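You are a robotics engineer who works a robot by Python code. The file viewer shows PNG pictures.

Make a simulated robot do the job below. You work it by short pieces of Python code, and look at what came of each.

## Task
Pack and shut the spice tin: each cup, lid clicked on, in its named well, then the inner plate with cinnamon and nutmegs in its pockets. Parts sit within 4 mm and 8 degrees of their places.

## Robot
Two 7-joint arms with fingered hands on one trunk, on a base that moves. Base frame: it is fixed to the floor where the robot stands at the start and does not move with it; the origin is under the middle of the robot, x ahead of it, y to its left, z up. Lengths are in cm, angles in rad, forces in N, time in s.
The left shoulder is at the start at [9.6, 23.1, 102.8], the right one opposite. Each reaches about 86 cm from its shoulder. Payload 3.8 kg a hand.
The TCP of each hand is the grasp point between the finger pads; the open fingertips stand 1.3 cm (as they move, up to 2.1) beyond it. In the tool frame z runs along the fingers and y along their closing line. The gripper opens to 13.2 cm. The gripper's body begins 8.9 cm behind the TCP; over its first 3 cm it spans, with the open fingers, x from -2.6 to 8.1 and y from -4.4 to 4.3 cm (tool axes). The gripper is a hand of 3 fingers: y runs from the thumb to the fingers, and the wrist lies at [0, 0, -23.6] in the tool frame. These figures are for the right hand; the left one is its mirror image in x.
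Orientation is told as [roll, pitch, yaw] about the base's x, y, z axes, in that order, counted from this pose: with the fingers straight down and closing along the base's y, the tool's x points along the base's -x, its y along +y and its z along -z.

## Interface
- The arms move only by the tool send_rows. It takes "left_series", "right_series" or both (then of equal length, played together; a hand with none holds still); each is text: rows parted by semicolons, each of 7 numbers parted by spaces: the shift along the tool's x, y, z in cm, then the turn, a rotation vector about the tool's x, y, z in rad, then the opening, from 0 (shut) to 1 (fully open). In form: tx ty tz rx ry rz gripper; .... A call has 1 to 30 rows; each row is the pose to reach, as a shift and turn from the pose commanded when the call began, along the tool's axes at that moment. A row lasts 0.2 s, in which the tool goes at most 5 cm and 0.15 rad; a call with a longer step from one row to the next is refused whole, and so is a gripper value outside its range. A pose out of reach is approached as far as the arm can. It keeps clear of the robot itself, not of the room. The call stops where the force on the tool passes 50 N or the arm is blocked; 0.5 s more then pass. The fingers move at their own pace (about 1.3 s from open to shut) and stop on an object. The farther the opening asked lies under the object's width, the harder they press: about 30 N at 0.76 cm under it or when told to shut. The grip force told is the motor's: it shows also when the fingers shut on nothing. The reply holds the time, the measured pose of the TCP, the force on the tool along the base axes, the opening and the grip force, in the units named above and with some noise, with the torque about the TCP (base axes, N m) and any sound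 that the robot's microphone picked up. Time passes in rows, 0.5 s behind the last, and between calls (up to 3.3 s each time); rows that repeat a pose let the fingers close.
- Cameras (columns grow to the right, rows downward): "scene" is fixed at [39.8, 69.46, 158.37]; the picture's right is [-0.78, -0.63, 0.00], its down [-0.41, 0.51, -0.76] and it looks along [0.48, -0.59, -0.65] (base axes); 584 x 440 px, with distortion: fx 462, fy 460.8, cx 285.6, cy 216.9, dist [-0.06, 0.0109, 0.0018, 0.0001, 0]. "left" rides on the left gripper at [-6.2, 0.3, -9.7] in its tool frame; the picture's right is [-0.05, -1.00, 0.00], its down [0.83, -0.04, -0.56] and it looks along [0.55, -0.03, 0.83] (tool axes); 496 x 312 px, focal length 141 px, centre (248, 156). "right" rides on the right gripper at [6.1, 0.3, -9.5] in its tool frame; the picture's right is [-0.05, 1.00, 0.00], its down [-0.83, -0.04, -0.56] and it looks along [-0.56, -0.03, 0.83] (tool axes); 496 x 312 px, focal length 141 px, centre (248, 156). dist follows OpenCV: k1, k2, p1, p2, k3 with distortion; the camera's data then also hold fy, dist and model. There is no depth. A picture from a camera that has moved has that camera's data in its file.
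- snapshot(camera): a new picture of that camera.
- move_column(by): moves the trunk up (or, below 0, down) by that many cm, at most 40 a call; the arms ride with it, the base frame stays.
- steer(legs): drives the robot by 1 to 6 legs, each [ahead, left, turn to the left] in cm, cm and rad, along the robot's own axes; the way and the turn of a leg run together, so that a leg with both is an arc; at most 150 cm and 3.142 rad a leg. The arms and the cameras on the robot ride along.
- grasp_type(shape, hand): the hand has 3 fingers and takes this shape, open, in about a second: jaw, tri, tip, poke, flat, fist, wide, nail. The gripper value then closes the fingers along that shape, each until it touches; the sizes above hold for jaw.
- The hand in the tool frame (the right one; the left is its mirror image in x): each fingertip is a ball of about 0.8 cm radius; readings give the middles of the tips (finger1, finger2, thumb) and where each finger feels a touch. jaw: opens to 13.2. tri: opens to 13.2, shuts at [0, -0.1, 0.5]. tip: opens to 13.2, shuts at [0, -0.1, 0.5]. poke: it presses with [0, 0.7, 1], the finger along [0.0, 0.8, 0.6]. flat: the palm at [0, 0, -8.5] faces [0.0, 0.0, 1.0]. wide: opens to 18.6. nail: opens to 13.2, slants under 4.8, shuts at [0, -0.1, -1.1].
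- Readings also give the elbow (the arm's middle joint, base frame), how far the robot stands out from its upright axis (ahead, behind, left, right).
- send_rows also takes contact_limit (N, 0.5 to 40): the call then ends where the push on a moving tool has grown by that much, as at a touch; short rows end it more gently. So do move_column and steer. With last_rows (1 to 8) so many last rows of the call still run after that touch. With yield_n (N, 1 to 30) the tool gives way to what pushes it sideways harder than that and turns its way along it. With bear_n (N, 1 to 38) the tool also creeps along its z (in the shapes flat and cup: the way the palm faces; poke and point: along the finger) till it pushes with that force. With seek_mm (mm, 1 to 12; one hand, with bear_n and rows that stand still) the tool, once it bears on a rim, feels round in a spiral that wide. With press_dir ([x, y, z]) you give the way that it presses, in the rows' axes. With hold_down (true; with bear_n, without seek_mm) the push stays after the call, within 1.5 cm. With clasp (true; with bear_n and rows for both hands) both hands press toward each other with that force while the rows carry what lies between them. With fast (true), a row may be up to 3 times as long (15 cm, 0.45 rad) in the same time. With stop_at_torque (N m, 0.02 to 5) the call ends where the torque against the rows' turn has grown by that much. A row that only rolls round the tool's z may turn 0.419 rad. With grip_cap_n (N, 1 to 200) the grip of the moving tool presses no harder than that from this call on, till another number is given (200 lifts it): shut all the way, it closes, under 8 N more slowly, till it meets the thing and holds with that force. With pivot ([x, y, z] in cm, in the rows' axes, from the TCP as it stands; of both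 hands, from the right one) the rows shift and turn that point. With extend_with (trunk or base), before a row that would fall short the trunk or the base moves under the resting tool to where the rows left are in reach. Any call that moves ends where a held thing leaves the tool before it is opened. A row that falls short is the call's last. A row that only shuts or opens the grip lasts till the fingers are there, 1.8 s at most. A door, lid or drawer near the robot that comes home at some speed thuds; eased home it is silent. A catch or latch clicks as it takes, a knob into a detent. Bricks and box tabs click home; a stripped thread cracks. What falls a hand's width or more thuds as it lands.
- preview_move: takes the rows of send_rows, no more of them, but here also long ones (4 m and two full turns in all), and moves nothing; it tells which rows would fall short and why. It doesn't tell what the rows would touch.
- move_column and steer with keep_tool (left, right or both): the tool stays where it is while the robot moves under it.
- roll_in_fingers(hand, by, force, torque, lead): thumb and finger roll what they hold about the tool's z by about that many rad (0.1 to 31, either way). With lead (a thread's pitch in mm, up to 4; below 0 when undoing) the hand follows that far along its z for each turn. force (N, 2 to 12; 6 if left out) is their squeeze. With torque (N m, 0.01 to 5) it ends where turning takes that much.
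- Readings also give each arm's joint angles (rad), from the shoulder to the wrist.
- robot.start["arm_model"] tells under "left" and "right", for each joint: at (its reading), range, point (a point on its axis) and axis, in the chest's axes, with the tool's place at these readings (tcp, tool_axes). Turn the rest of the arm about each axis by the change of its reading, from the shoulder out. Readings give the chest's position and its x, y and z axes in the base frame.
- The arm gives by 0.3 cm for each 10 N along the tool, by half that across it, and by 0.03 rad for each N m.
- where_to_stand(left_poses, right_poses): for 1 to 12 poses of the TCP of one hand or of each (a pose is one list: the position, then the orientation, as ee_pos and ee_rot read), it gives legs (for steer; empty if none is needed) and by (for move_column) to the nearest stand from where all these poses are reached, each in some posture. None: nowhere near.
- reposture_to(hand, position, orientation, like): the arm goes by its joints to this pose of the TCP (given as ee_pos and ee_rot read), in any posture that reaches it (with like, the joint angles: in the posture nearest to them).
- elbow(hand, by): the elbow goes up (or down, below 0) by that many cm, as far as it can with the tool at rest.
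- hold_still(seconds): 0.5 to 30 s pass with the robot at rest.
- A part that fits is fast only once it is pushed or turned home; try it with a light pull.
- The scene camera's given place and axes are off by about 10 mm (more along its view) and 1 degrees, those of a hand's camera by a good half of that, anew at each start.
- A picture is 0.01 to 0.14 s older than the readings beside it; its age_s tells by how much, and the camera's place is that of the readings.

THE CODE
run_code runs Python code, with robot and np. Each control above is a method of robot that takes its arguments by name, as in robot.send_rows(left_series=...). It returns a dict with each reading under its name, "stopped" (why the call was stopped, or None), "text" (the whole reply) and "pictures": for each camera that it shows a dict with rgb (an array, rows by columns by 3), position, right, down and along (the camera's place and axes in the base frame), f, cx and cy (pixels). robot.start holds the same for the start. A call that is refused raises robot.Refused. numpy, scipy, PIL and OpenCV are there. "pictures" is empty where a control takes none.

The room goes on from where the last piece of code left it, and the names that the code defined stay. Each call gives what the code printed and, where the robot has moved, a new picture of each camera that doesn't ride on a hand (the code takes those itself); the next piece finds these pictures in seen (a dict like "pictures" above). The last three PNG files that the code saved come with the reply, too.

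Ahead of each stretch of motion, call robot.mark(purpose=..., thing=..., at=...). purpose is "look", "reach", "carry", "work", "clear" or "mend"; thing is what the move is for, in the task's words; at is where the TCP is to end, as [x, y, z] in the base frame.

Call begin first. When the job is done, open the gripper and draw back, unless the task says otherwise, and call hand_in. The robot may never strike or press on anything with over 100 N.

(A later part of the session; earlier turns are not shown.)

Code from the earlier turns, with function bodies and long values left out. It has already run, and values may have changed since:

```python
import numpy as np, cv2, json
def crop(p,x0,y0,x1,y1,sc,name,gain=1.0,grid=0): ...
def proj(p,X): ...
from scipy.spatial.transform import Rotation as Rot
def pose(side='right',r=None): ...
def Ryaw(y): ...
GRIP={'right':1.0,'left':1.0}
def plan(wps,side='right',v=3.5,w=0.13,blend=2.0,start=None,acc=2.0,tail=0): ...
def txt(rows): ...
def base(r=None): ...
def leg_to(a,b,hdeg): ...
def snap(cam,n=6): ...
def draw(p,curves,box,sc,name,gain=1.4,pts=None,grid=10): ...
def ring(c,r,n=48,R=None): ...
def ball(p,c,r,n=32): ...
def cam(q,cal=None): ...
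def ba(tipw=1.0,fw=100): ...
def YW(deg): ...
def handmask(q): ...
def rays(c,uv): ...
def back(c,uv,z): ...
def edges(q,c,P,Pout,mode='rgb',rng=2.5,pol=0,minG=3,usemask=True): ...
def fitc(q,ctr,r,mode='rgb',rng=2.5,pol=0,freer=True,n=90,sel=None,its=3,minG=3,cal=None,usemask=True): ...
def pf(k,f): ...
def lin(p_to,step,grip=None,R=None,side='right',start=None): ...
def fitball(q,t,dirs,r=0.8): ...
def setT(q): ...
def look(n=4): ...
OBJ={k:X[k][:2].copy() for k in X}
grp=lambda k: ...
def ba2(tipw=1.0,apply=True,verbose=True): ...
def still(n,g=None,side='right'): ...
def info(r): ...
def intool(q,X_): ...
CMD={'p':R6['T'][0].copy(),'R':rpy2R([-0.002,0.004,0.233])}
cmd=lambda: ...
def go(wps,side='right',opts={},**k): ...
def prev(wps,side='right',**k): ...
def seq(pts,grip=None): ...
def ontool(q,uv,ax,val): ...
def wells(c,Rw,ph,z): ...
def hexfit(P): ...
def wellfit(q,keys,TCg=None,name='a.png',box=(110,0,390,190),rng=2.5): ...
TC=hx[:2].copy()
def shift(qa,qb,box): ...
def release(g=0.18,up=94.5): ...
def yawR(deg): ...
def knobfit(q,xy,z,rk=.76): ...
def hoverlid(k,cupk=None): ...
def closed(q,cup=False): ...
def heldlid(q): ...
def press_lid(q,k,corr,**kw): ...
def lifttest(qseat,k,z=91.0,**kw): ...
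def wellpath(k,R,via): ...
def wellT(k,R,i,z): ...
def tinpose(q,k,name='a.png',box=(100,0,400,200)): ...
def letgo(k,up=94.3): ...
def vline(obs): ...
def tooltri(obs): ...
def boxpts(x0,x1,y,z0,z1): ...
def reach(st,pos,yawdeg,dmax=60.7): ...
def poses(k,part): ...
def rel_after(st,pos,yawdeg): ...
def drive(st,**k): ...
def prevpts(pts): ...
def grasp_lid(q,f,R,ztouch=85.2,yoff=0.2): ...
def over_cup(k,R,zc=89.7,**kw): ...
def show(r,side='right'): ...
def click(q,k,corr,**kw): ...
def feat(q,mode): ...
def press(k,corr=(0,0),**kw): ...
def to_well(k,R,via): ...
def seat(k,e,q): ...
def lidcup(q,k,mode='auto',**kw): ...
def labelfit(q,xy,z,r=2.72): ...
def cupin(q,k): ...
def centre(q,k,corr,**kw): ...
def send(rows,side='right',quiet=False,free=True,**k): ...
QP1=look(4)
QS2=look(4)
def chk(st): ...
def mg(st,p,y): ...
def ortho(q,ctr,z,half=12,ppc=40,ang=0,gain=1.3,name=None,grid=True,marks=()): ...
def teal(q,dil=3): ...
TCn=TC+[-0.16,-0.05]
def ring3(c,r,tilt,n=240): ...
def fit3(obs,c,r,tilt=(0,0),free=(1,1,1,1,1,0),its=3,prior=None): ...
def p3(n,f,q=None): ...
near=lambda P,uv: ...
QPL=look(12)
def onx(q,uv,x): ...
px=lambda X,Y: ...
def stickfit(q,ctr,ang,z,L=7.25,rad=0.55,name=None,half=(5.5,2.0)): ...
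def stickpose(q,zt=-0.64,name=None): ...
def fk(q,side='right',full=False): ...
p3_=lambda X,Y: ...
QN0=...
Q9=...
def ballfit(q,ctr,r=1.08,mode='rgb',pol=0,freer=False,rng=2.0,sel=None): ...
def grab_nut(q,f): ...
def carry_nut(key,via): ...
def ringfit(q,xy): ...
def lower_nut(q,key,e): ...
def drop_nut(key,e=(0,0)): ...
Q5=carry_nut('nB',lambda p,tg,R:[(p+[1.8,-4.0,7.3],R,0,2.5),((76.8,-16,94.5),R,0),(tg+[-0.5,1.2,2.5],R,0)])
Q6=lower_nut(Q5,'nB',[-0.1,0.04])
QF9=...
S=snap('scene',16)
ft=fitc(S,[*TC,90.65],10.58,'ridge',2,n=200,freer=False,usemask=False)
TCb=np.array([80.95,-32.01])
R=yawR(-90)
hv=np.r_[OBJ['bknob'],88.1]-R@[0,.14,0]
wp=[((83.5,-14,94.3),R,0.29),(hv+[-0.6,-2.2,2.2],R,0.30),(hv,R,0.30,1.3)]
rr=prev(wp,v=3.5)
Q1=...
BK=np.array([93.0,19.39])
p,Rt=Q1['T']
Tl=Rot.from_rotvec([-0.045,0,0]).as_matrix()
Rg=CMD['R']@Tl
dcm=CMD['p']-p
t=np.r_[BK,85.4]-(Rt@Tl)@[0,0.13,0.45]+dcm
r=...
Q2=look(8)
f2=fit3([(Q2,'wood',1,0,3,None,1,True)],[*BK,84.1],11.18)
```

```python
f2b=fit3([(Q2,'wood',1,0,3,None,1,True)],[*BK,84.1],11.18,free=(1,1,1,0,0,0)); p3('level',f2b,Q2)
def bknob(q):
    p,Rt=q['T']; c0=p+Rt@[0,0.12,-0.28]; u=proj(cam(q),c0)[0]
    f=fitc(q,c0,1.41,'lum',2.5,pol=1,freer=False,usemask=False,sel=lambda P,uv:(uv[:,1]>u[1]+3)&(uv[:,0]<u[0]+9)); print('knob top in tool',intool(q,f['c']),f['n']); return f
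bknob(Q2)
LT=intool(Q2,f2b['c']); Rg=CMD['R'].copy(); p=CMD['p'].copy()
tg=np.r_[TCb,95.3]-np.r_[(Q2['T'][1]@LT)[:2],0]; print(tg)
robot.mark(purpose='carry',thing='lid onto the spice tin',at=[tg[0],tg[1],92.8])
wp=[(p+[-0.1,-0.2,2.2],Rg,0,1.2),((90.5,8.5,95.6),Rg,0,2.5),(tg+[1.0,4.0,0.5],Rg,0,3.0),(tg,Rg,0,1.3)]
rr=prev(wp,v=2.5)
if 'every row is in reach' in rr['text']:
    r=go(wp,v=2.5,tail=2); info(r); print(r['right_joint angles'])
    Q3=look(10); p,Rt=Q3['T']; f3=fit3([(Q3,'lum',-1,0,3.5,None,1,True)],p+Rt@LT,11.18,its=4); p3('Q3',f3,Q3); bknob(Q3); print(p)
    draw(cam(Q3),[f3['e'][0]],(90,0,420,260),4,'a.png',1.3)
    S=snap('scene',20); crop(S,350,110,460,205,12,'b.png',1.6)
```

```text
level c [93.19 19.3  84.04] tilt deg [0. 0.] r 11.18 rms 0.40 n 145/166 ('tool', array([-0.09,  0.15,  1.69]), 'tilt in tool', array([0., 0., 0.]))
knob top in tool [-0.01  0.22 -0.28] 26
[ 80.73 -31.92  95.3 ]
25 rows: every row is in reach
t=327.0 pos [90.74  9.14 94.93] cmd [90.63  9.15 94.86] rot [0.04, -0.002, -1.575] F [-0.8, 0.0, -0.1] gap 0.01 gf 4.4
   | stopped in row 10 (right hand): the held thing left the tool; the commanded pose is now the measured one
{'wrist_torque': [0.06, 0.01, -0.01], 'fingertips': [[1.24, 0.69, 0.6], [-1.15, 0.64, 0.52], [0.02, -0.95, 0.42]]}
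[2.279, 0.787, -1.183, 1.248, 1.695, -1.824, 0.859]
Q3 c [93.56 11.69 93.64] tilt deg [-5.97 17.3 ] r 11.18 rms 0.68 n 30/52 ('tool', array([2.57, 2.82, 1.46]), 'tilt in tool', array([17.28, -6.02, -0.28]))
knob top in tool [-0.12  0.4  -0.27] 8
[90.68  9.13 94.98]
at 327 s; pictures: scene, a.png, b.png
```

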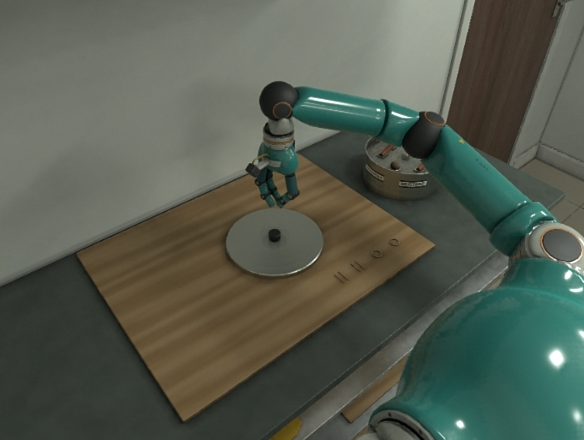

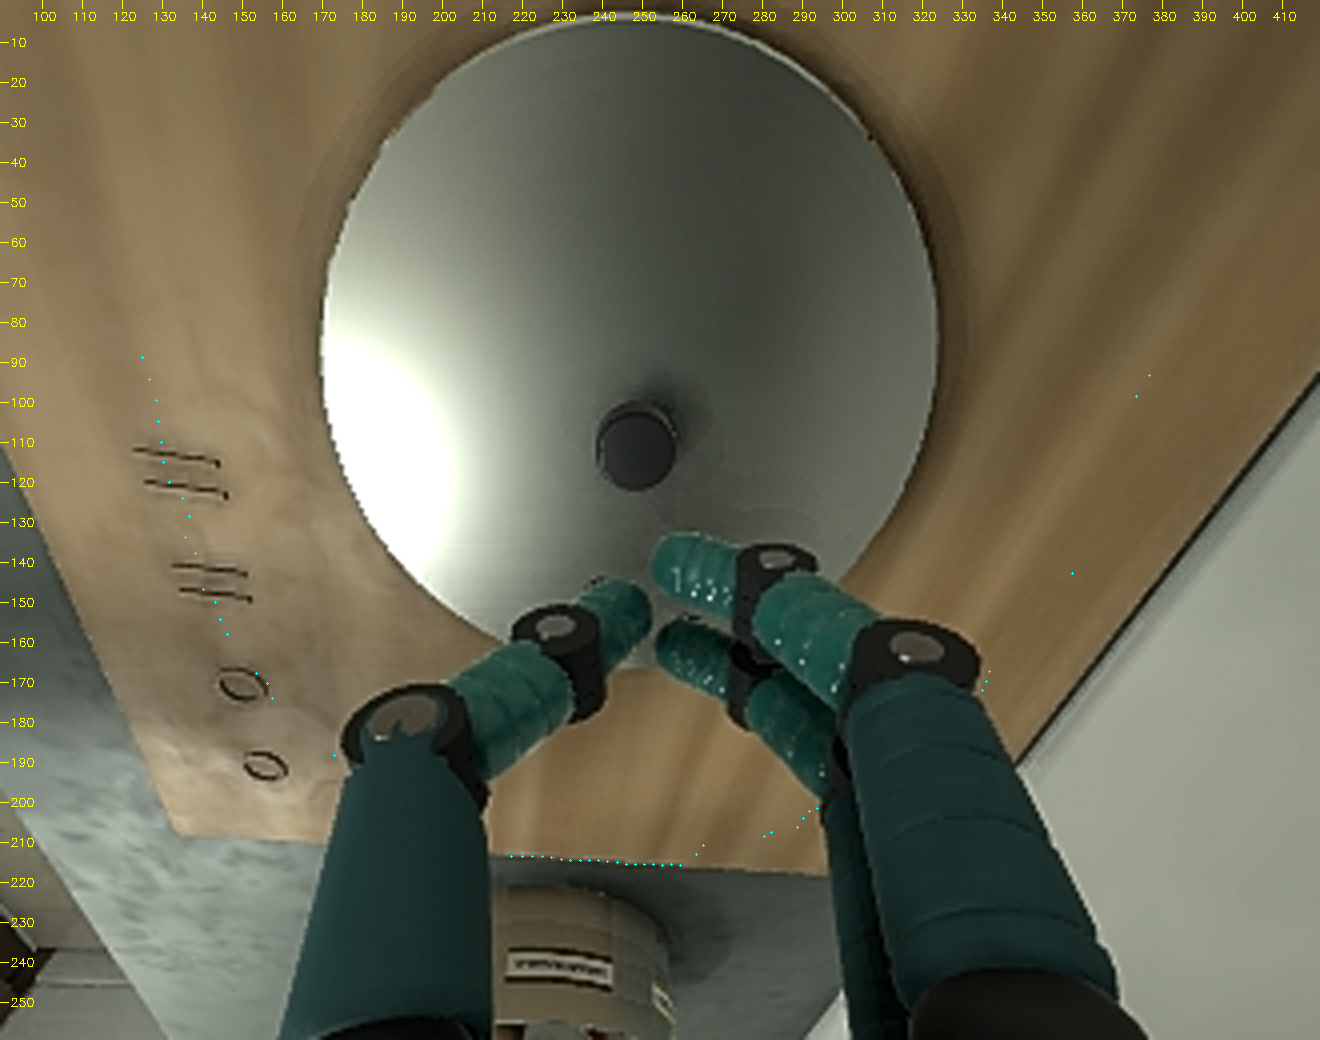

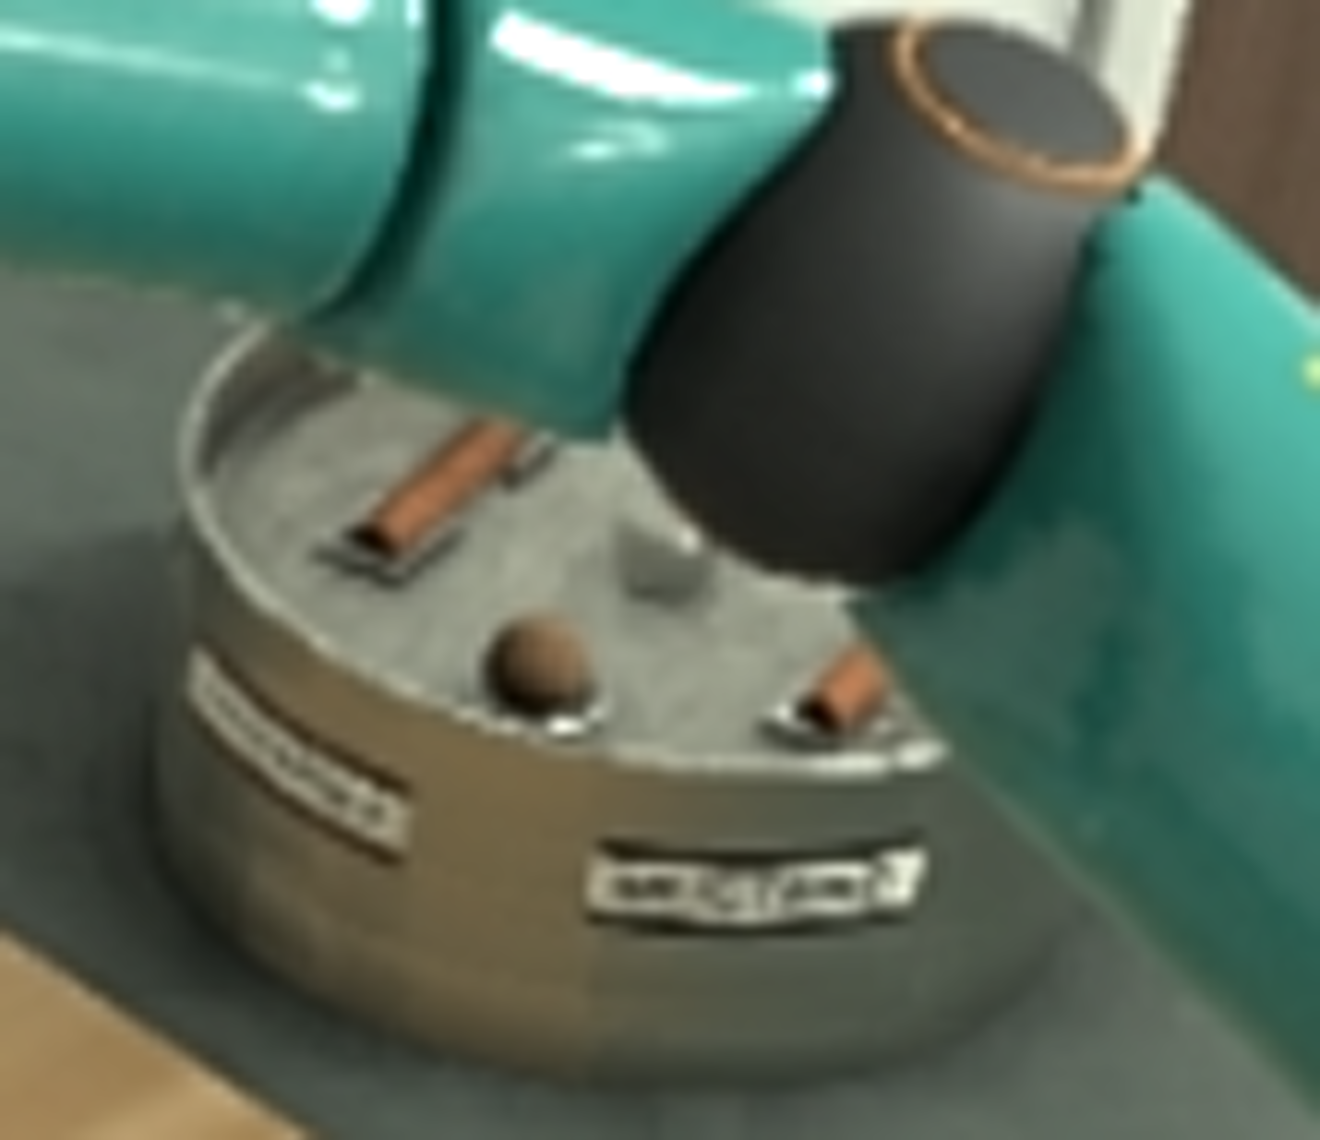

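```python
print(r['text'])
QD=look(10); u=back(cam(QD),[(248.5,112.3)],86.0)[0]; print(u)
fk_=fitc(QD,u,1.41,'lum',2.5,pol=1,freer=True,usemask=False,sel=lambda P,uv:uv[:,1]>112); pf('knob',fk_)
fd=fit3([(QD,'wood',1,0,4,None,1,True)],[*fk_['c'][:2],84.05],11.18,its=4); p3('lid',fd,QD)
S=snap('scene',16); crop(S,215,190,335,290,11,'b.png',1.7)
crop(QN0,420,0,496,45,16,'a.png',2.6)
crop(Q2,205,115,305,195,12,'c.png',2.2)
```

```text
time: 327.0
left_ee_pos: [47.45, 56.63, 22.66]
left_ee_rot: [0.0, 0.004, 1.361]
left_ft_force: [-0.1, -0.6, 0.1]
left_wrist_torque: [0.0, -0.03, -0.05]
left_finger_gap: 4.02
left_grip_force: 0.0
left_shape: jaw
left_fingertips: [[-1.17, 2.7, 0.52], [1.18, 2.75, 0.44], [-0.01, -2.87, 0.34]]
left_joint angles: [0.204, 0.661, -0.798, 1.204, -2.861, 0.513, 0.714]
left_elbow: [39.42, 65.56, 73.74]
right_ee_pos: [90.74, 9.14, 94.93]
right_ee_rot: [0.04, -0.002, -1.575]
right_ft_force: [-0.8, 0.0, -0.1]
right_wrist_torque: [0.06, 0.01, -0.01]
right_finger_gap: 0.01
right_grip_force: 4.4
right_shape: jaw
right_fingertips: [[1.24, 0.69, 0.6], [-1.15, 0.64, 0.52], [0.02, -0.95, 0.42]]
right_joint angles: [2.279, 0.787, -1.183, 1.248, 1.695, -1.824, 0.859]
right_elbow: [69.06, -10.32, 109.91]
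right joints allow a turn about the tool's z of: [2.094, -3.84]
trunk travel left (down, up): [-31.0, 17.2]
robot x, y, heading: [32.36, 24.08, -0.147]
stands out: [64.5, 28.7, 49.7, 36.6]
chest position: [38.16, 23.55, 101.1]
chest axes: [[0.8405, -0.1191, -0.5286], [0.1403, 0.9901, 0.0], [0.5234, -0.0742, 0.8489]]
stops so far: 1
stopped in row 10 (right hand): the held thing left the tool; the commanded pose is now the measured one
[90.69 10.29 86.  ]
knob      c=[90.68 10.27 86.00] r=1.419 rms=0.25 n=44
lid c [90.77 10.22 84.01] tilt deg [-0.26  0.6 ] r 11.18 rms 0.27 n 178/185 ('tool', array([ 1.11, -0.37, 10.96]), 'tilt in tool', array([ 0.6 , -0.26, -0.01]))
at 327 s; pictures: b.png, a.png, c.png
```

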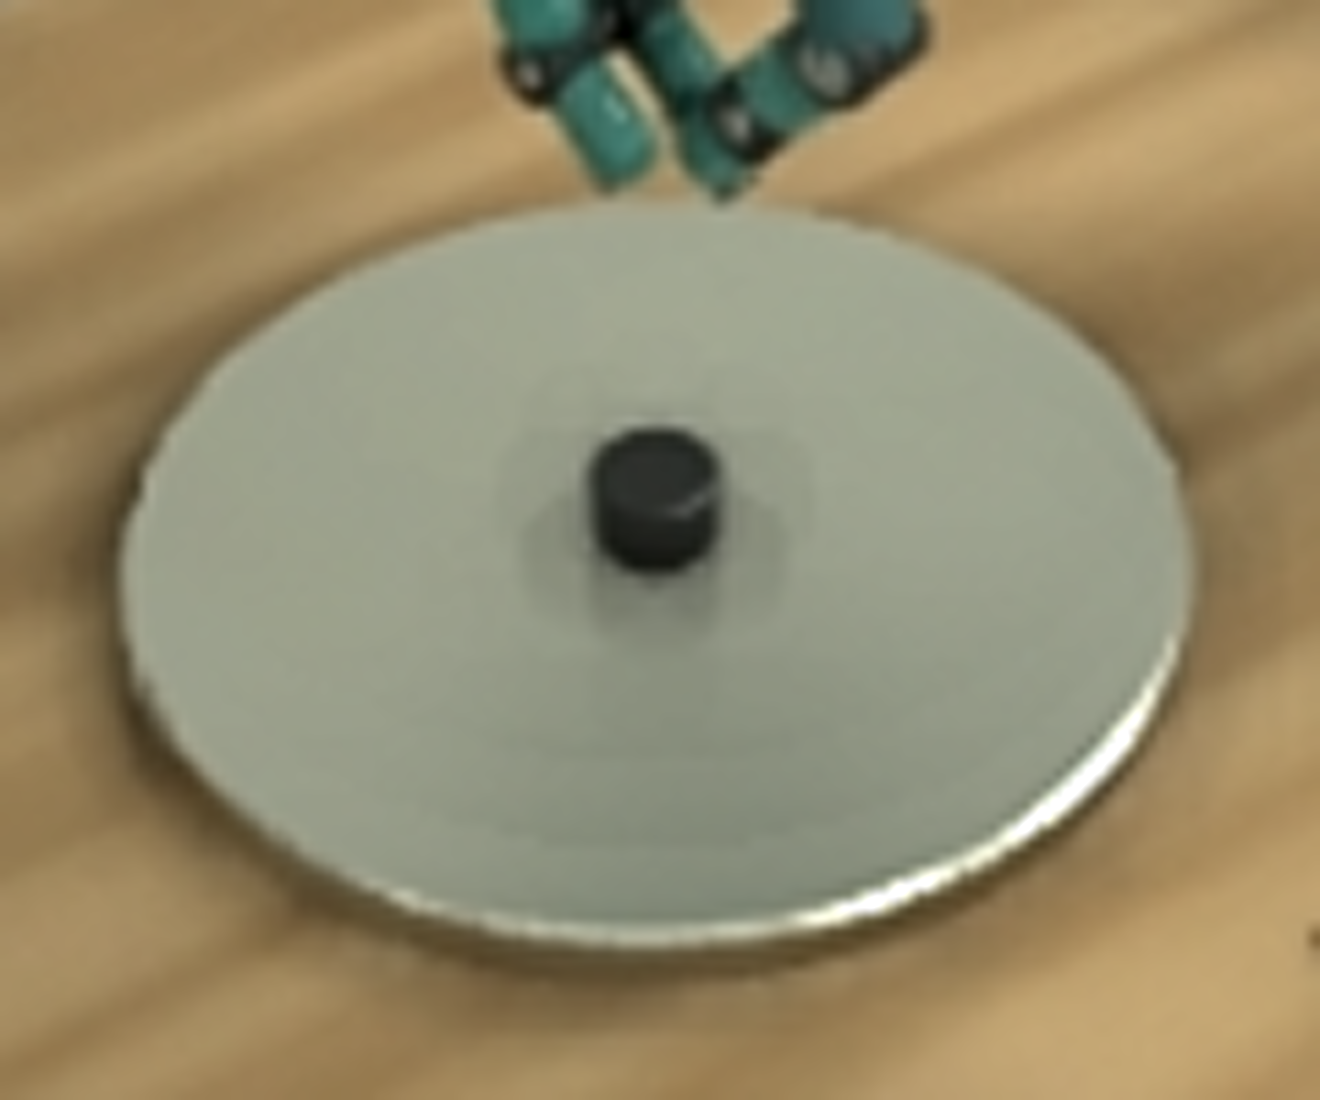

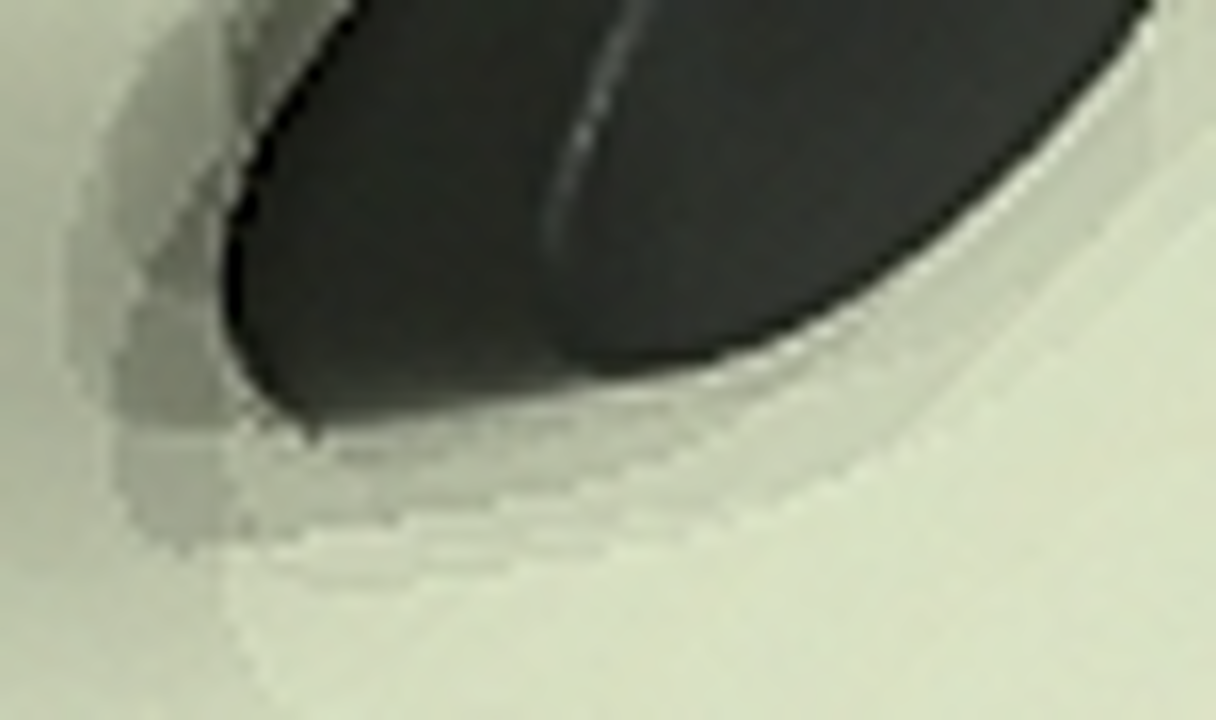

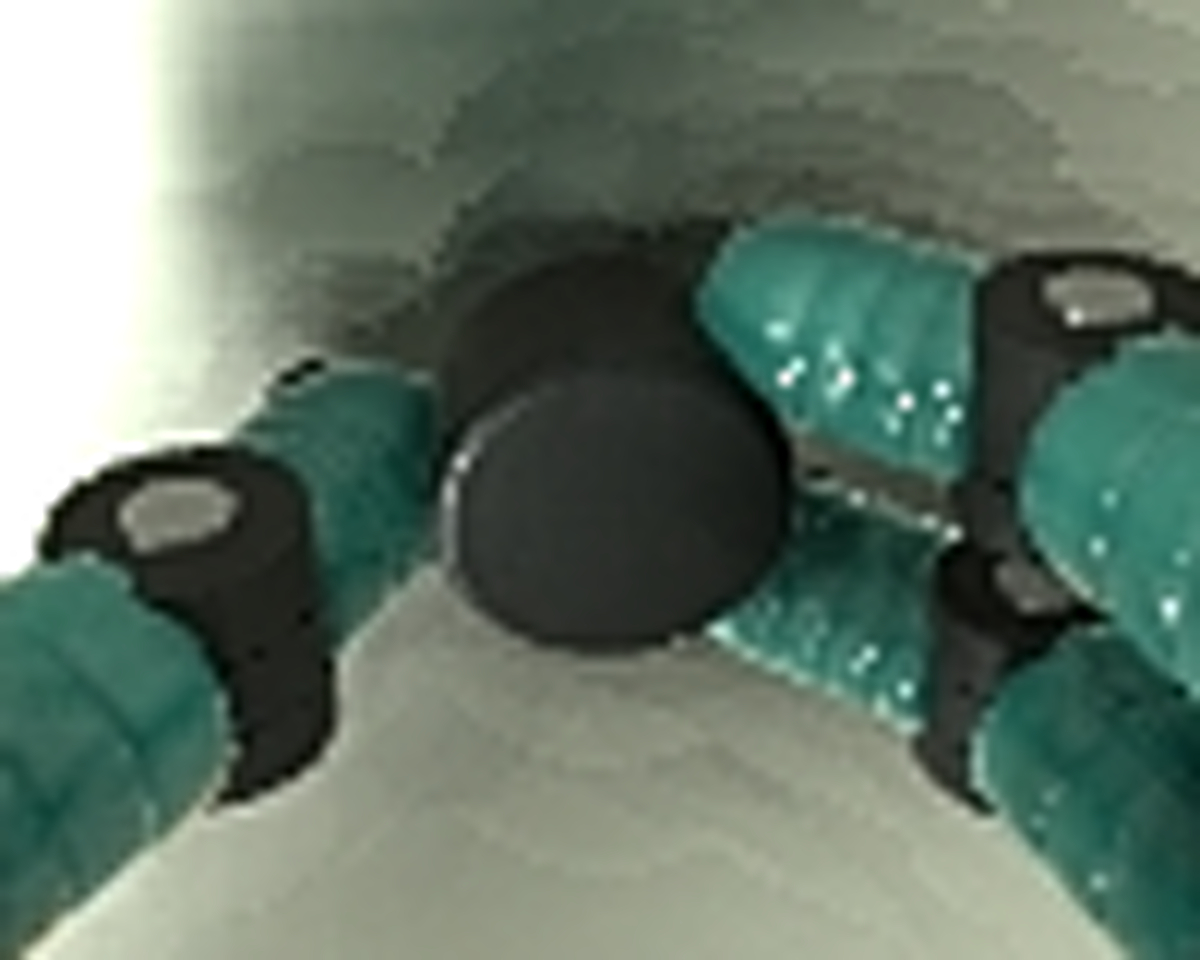

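```python
BK=np.array([90.70,10.26]); Rg=yawR(-90)@Rot.from_rotvec([-0.05,0,0]).as_matrix()
hv=np.r_[BK,87.7]-Rg@[0,0.13,0.45]
robot.mark(purpose='mend',thing='lid of the spice tin, slipped onto the board',at=[hv[0],hv[1],85.7])
GRIP['right']=0.30
r=go([(hv+[0,-0.2,2.5],Rg,0.30),(hv,Rg,0.30,1.2)],v=1.8,tail=1)
Q1=look(8); u=proj(cam(Q1),np.r_[BK,86.0])[0]
fk_=fitc(Q1,np.r_[BK,86.0],1.41,'lum',2.5,pol=1,freer=True,usemask=False,sel=lambda P,uv:uv[:,1]>u[1]-2); pf('knob',fk_)
f=fit3([(Q1,'wood',1,0,3,None,1,True)],[*BK,84.05],11.18,free=(1,1,1,0,0,0)); p3('lid',f,Q1); print(Q1['T'][0])
```

```text
t=328.8 pos [90.75 10.48 88.26] cmd [90.62 10.34 88.18] rot [0.046, 0.004, -1.573] F [-1.0, -0.2, 0.9] gap 3.89 gf 0.0
knob      c=[90.75 10.39 86.00] r=1.400 rms=0.13 n=48
lid c [90.76 10.35 84.05] tilt deg [0. 0.] r 11.18 rms 0.35 n 163/181 ('tool', array([-0.04, -0.15,  4.17]), 'tilt in tool', array([0., 0., 0.]))
[90.72 10.37 88.23]
at 329 s; pictures: scene
```

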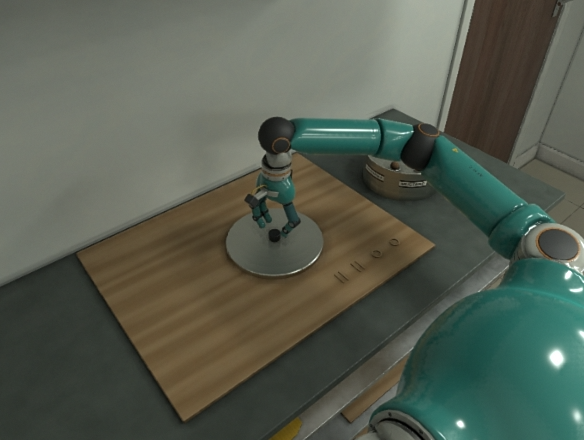

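```python
BK=np.array([90.75,10.38]); p,Rt=Q1['T']; dcm=CMD['p']-p
t=np.r_[BK,85.4]-Rt@[0.0,0.15,0.45]+dcm
go([(t,None,None)],v=0.9,acc=1.5)
r=send(np.vstack([still(4),still(5,0.0)]),bear_n=3,grip_cap_n=14); info(r)
if r['right_grip_force']<11: r=send(still(1,0.0)); info(r)
Q2=look(8); f2=fit3([(Q2,'wood',1,0,3,None,1,True)],[*BK,84.05],11.18); p3('on board',f2,Q2); print(Q2['T'][0]); bknob(Q2)
c=CMD['p'].copy()
rows=seq([(c+[0,0,0.9],None,0.23)]); rows=np.vstack([rows]+[rows[-1]]*3)
r=send(rows); info(r)
Q3=look(8); p,Rt=Q3['T']; f3=fit3([(Q3,'wood',1,0,4,None,1,True)],p+Rt@intool(Q2,f2['c']),11.18,its=4); p3('lifted',f3,Q3); print(p); bknob(Q3)
draw(cam(Q3),[f3['e'][0]],(90,0,420,260),4,'a.png',1.3)
S=snap('scene',12); crop(S,215,190,335,290,11,'b.png',1.7)
```

```text
t=329.9 pos [90.52 10.32 85.87] cmd [90.5  10.34 85.82] rot [0.046, 0.004, -1.573] F [-0.5, -0.4, 0.4] gap 3.91 gf 0.0
t=332.3 pos [90.52 10.45 85.78] cmd [90.5  10.34 85.7 ] rot [0.046, 0.006, -1.571] F [-0.11, 0.15, 2.59] gap 2.01 gf 14.1
{'mean force': [-0.11, 0.15, 2.59], 'wrist_torque': [-0.02, -0.01, 0.01], 'fingertips': [[1.2, 1.87, 0.45], [-1.2, 1.77, 0.49], [-0.01, -1.68, 0.34]], 'touch': [[0.82, 1.4, 0.48], [-0.79, 1.42, 0.5], [0.04, -1.2, 0.52]]}
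on board c [90.88 10.25 84.08] tilt deg [0.11 0.77] r 11.18 rms 0.27 n 157/165 ('tool', array([-0.11,  0.35,  1.73]), 'tilt in tool', array([0.77, 0.11, 0.01]))
[90.45 10.35 85.8 ]
knob top in tool [ 0.03  0.32 -0.27] 26
t=333.8 pos [90.47 10.35 86.71] cmd [90.5  10.34 86.6 ] rot [0.046, 0.004, -1.573] F [-0.1, 0.18, -2.48] gap 1.98 gf 13.7
{'mean force': [-0.1, 0.18, -2.48], 'wrist_torque': [0.0, 0.0, 0.01], 'fingertips': [[1.2, 1.87, 0.45], [-1.2, 1.77, 0.49], [-0.01, -1.68, 0.34]], 'touch': [[0.79, 1.35, 0.5], [-0.85, 1.41, 0.51], [0.01, -1.14, 0.4]]}
lifted c [90.83 10.17 84.96] tilt deg [-0.22  1.06] r 11.18 rms 0.23 n 163/167 ('tool', array([-0.14,  0.33,  1.75]), 'tilt in tool', array([ 1.06, -0.22, -0.01]))
[90.42 10.29 86.69]
knob top in tool [ 0.05  0.29 -0.27] 27
at 334 s; pictures: scene, a.png, b.png
```

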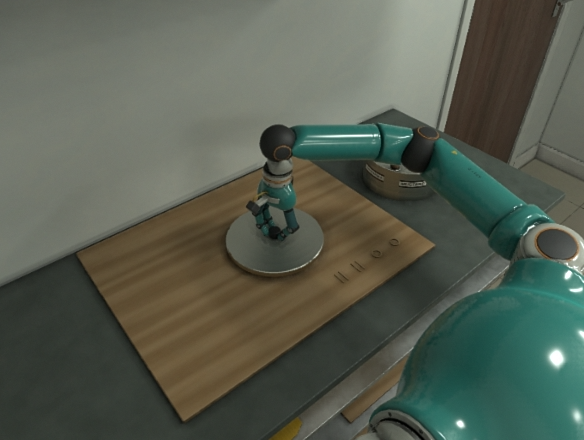

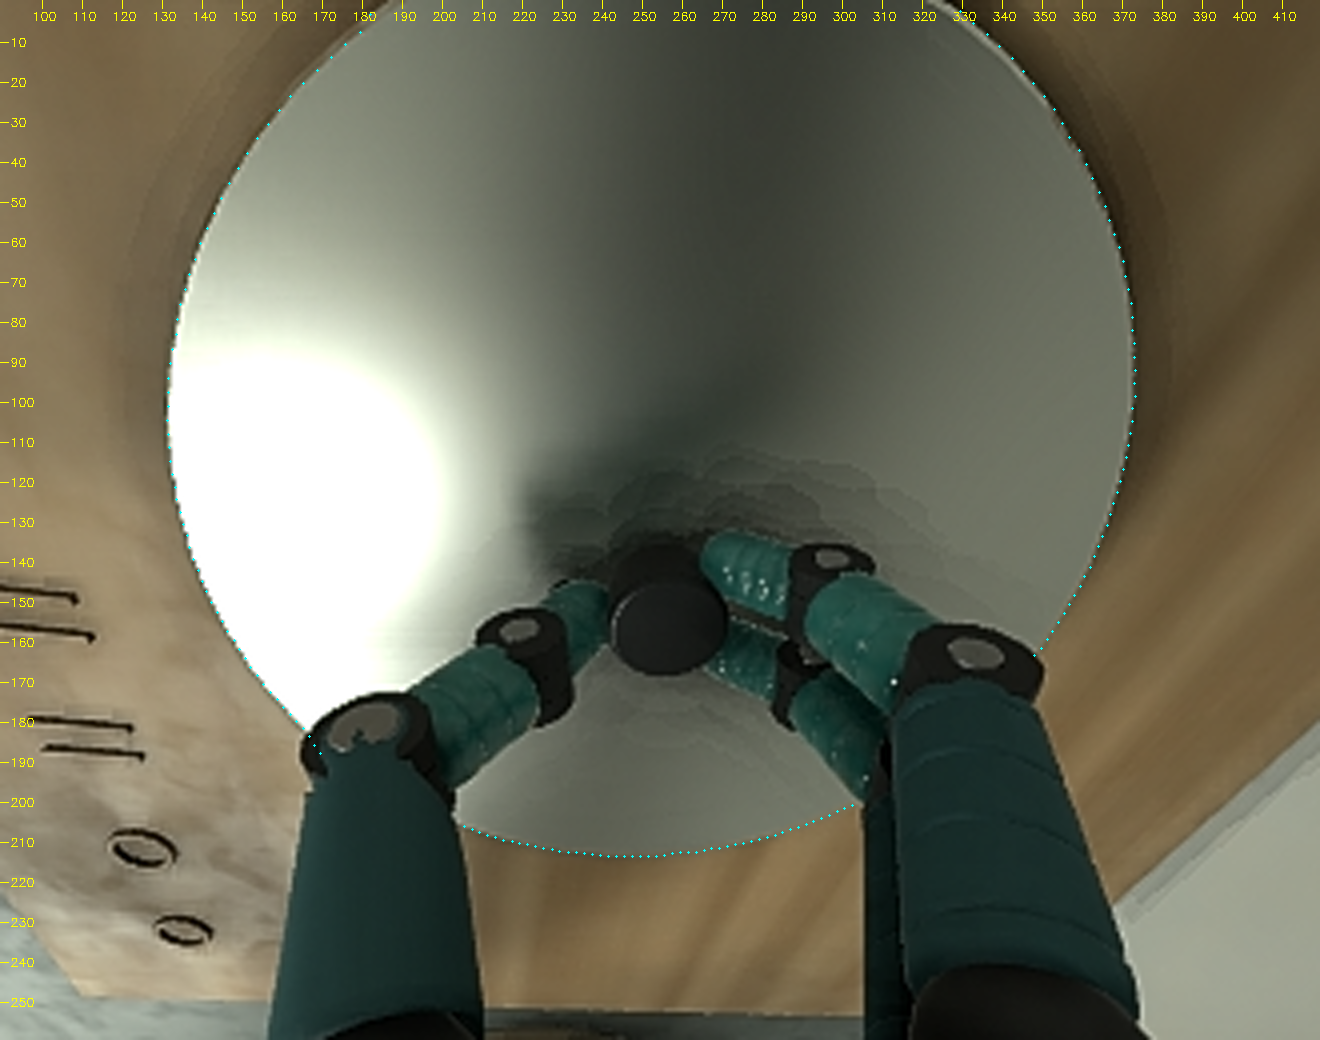

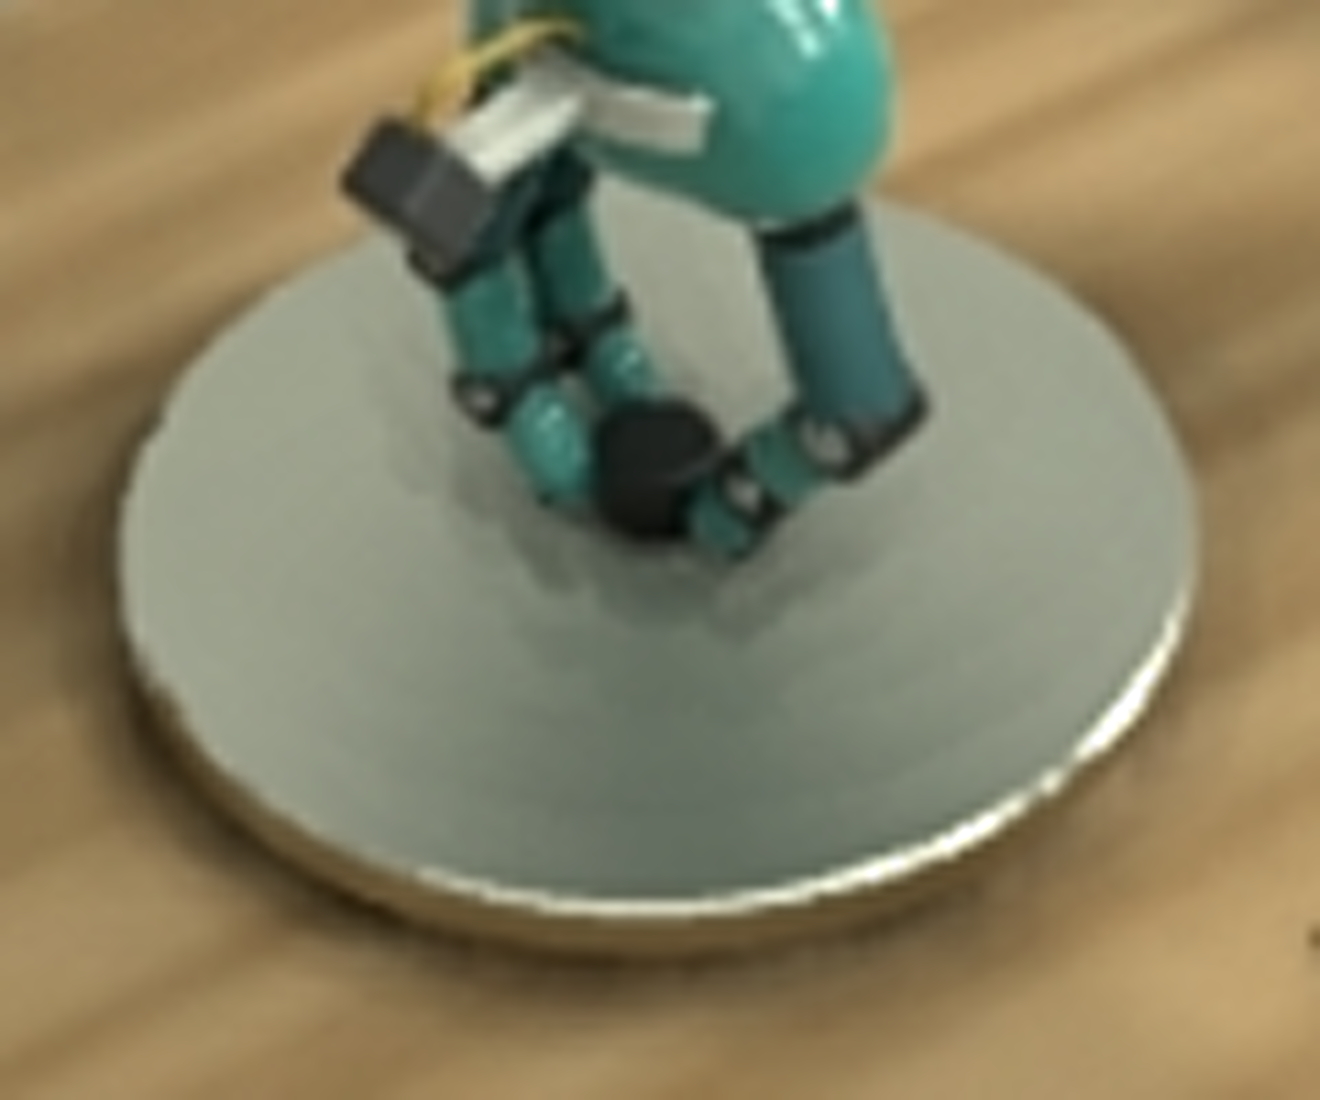

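```python
robot.mark(purpose='carry',thing='lid onto the spice tin',at=[80.7,-32.0,92.8])
LT=intool(Q2,f2['c']); c=CMD['p'].copy()
wp=[(c+[-2.3,-10,0.5],None,0,1.5)]
r=go(wp,acc=2.5,tail=3); info(r)
Q4=look(8); p,Rt=Q4['T']; f4=fit3([(Q4,'wood',1,0,4,None,1,True)],p+Rt@LT,11.18,its=4); p3('moved',f4,Q4); print(p); bknob(Q4)
draw(cam(Q4),[f4['e'][0]],(90,0,420,260),4,'a.png',1.3)
```

```text
t=336.3 pos [88.2   0.52 87.12] cmd [88.2   0.45 87.11] rot [0.046, 0.004, -1.573] F [0.32, -0.15, -2.62] gap 1.98 gf 13.9
{'mean force': [0.32, -0.15, -2.62], 'wrist_torque': [-0.04, 0.04, -0.01], 'fingertips': [[1.2, 1.87, 0.45], [-1.2, 1.77, 0.49], [-0.01, -1.68, 0.34]], 'touch': [[0.77, 1.39, 0.45], [-0.76, 1.42, 0.49], [0.07, -1.06, 0.42]]}
moved c [88.61  0.32 85.34] tilt deg [-0.33  1.06] r 11.18 rms 0.24 n 163/165 ('tool', array([-0.14,  0.33,  1.75]), 'tilt in tool', array([ 1.06, -0.33, -0.01]))
[88.2   0.46 87.08]
knob top in tool [ 0.05  0.3  -0.27] 25
at 336 s; pictures: scene, a.png
```

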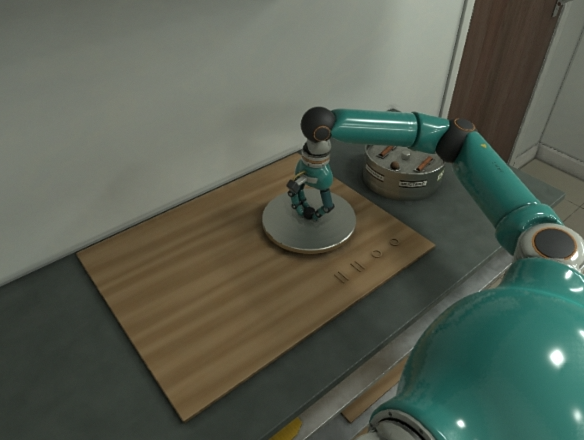

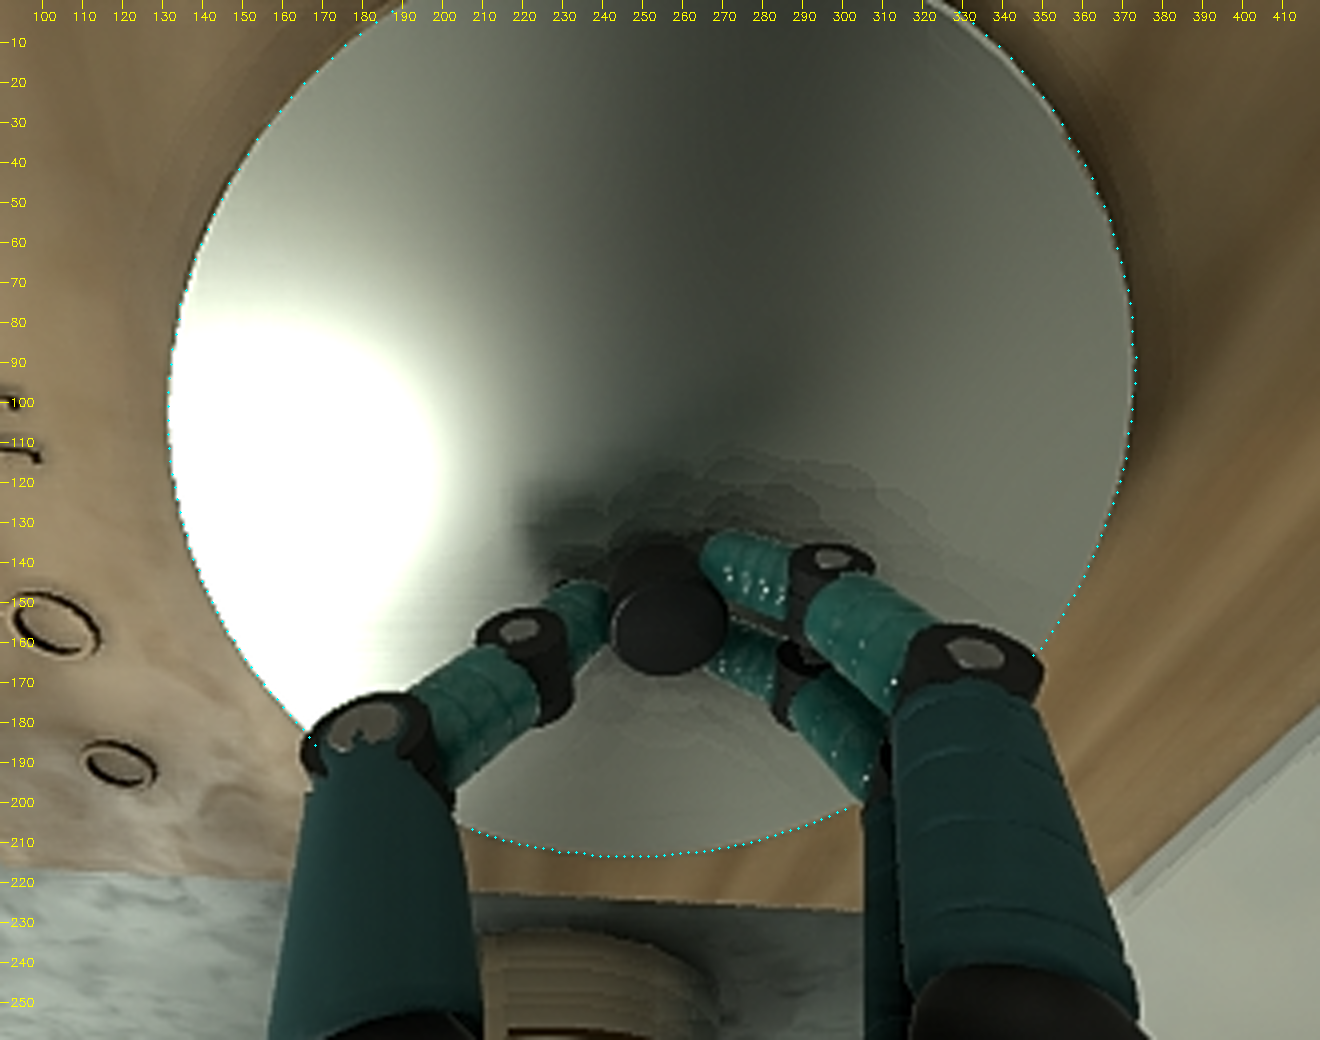

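```python
c=CMD['p'].copy()
wp=[(np.array([86.6,-6.5,95.2]),None,0,1.3)]
rr=prev(wp,acc=2.5)
r=go(wp,acc=2.5,tail=2); info(r)
Q5=look(8); p,Rt=Q5['T']; f5=fit3([(Q5,'lum',-1,0,3,None,1,True)],p+Rt@LT,11.18,its=4); p3('raised',f5,Q5); print(p); bknob(Q5)
draw(cam(Q5),[f5['e'][0]],(90,0,420,260),4,'a.png',1.3)
```

```text
11 rows: every row is in reach
t=339.0 pos [86.57 -6.51 95.25] cmd [86.58 -6.51 95.23] rot [0.046, 0.006, -1.571] F [-0.01, -0.31, -1.69] gap 1.98 gf 13.5
{'mean force': [-0.01, -0.31, -1.69], 'wrist_torque': [0.0, 0.06, -0.01], 'fingertips': [[1.2, 1.87, 0.45], [-1.2, 1.77, 0.49], [-0.01, -1.68, 0.34]], 'touch': [[0.79, 1.4, 0.49], [-0.83, 1.38, 0.6], [0.01, -1.08, 0.4]]}
raised c [86.92 -6.72 93.48] tilt deg [-0.5   1.01] r 11.18 rms 0.21 n 163/164 ('tool', array([-0.13,  0.33,  1.78]), 'tilt in tool', array([ 1.01, -0.5 , -0.02]))
[86.51 -6.6  95.25]
knob top in tool [ 0.05  0.32 -0.27] 25
at 339 s; pictures: scene, a.png
```

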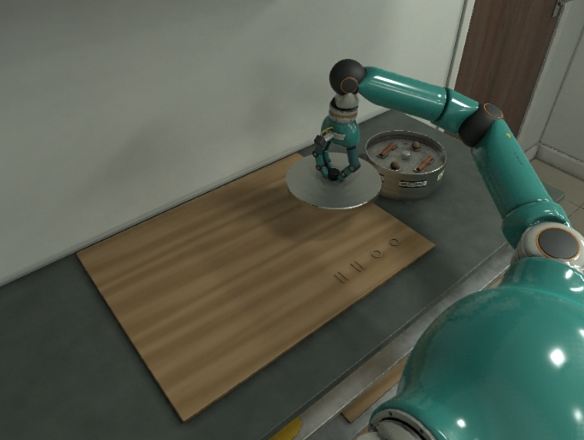

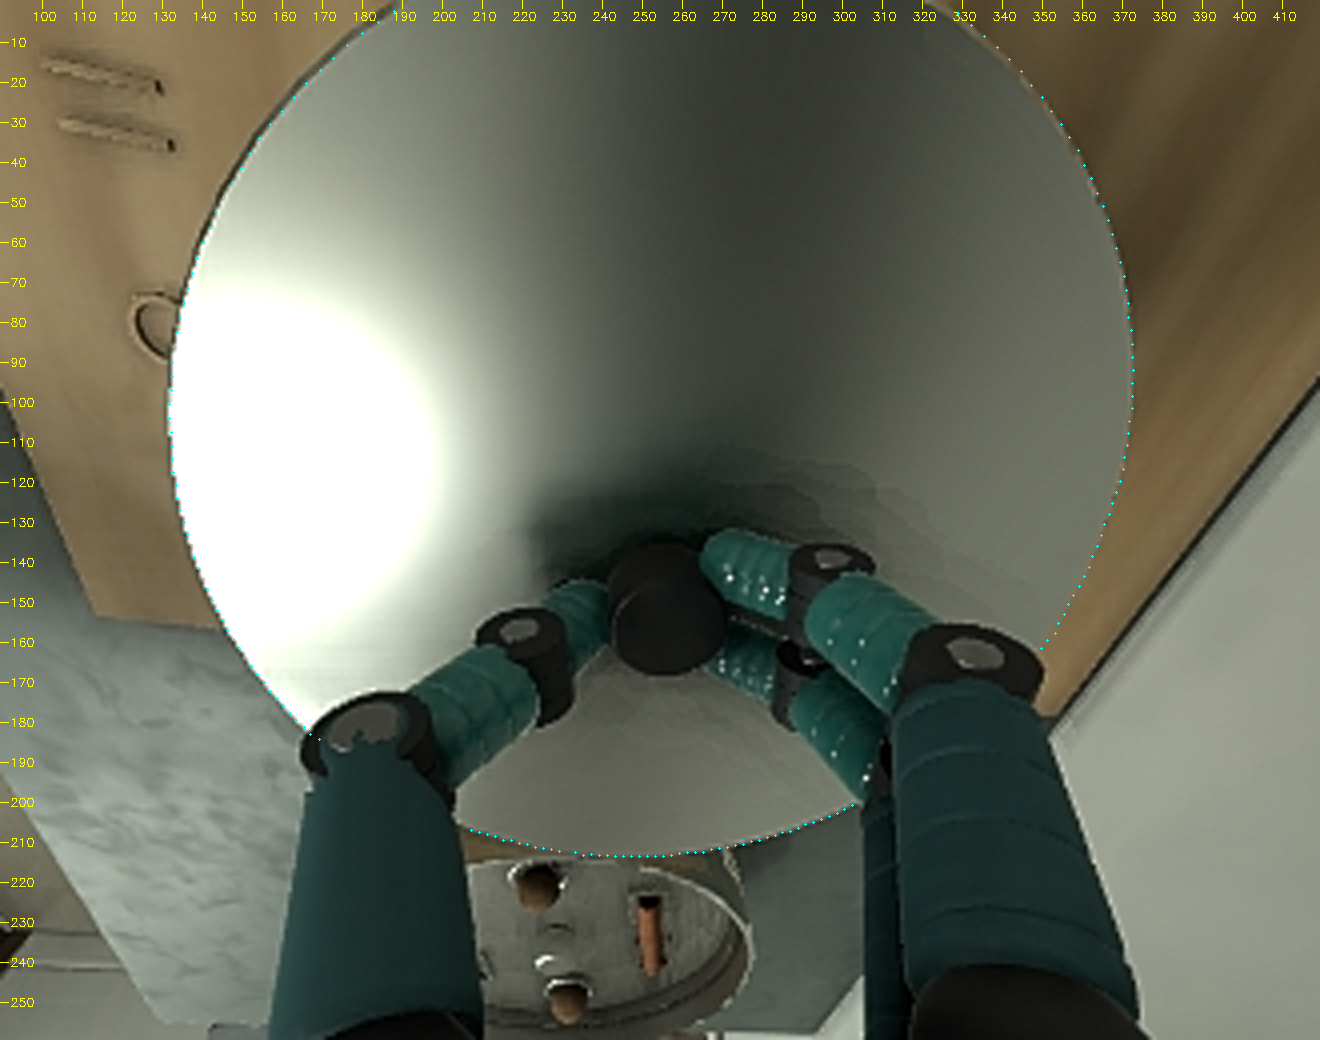

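```python
S5=snap('scene',16); p,Rt=Q5['T']; LC=np.array([0.0,0.22,1.75])
fs=fit3([(S5,'rgb',0,0,2.5,None,1,False)],p+Rt@LC,11.18,its=4,prior=[0,0,10,0,0,0]); p3('scene',fs); print('arm',p+Rt@LC)
fts=fitc(S5,[*TC,90.8],10.54,'ridge',2,n=200,freer=False,usemask=False,sel=lambda P,uv:(uv[:,0]>385)|(uv[:,1]<150)); pf('tin scene',fts)
Rl=Rot.from_rotvec(np.radians([0.45,-0.25,0])).as_matrix(); Rn=Rl@CMD['R']; dcm=CMD['p']-p
tg=np.r_[TCb,94.5]-np.r_[((Rl@Rt)@LC)[:2],0]+dcm; print(tg)
wp=[(tg+[0.6,2.6,0.7],Rn,0,1.7),(tg,Rn,0,0.9)]
rr=prev(wp,acc=2.5)
if 'every row is in reach' in rr['text']:
    r=go(wp,acc=2.5,tail=2); info(r); print(r['right_joint angles'])
    Q6=look(10); p,Rt=Q6['T']; f6=fit3([(Q6,'lum',-1,0,3,None,1,True)],p+Rt@LT,11.18,its=4); p3('hover',f6,Q6); print(p,'lid',p+Rt@LC); bknob(Q6)
    draw(cam(Q6),[f6['e'][0]],(90,0,420,260),4,'a.png',1.3)
    S=snap('scene',24); draw(cam(S),[ring(p+Rt@LC,11.18,90),ring([*fts['c'][:2],82.0],10.72,90)],(350,110,460,205),12,'b.png',1.6)
```

```text
scene c [87.13 -6.93 93.1 ] tilt deg [-0.58 -0.15] r 11.18 rms 0.38 n 215/242 
arm [86.81 -6.59 93.51]
tin scene c=[80.92 -31.98 90.80] r=10.540 rms=0.28 n=169
[ 80.71 -31.94  94.48]
19 rows: every row is in reach
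t=343.3 pos [ 80.61 -32.04  94.59] cmd [ 80.65 -32.    94.55] rot [0.052, 0.01, -1.572] F [0.1, 0.23, -2.49] gap 1.97 gf 13.4
{'mean force': [0.1, 0.23, -2.49], 'wrist_torque': [-0.01, 0.0, 0.05], 'fingertips': [[1.2, 1.87, 0.45], [-1.2, 1.77, 0.49], [-0.01, -1.68, 0.34]], 'touch': [[0.82, 1.32, 0.54], [-0.78, 1.37, 0.54], [-0.04, -1.08, 0.3]]}
[1.984, 1.606, -1.086, 1.248, 1.698, -1.827, 0.014]
hover c [ 81.06 -32.21  92.8 ] tilt deg [-0.31  0.7 ] r 11.18 rms 0.20 n 165/165 ('tool', array([-0.12,  0.34,  1.79]), 'tilt in tool', array([ 0.7 , -0.31, -0.01]))
[ 80.63 -32.11  94.57] lid [ 80.94 -32.1   92.83]
knob top in tool [ 0.05  0.31 -0.27] 27
at 343 s; pictures: scene, a.png, b.png
```

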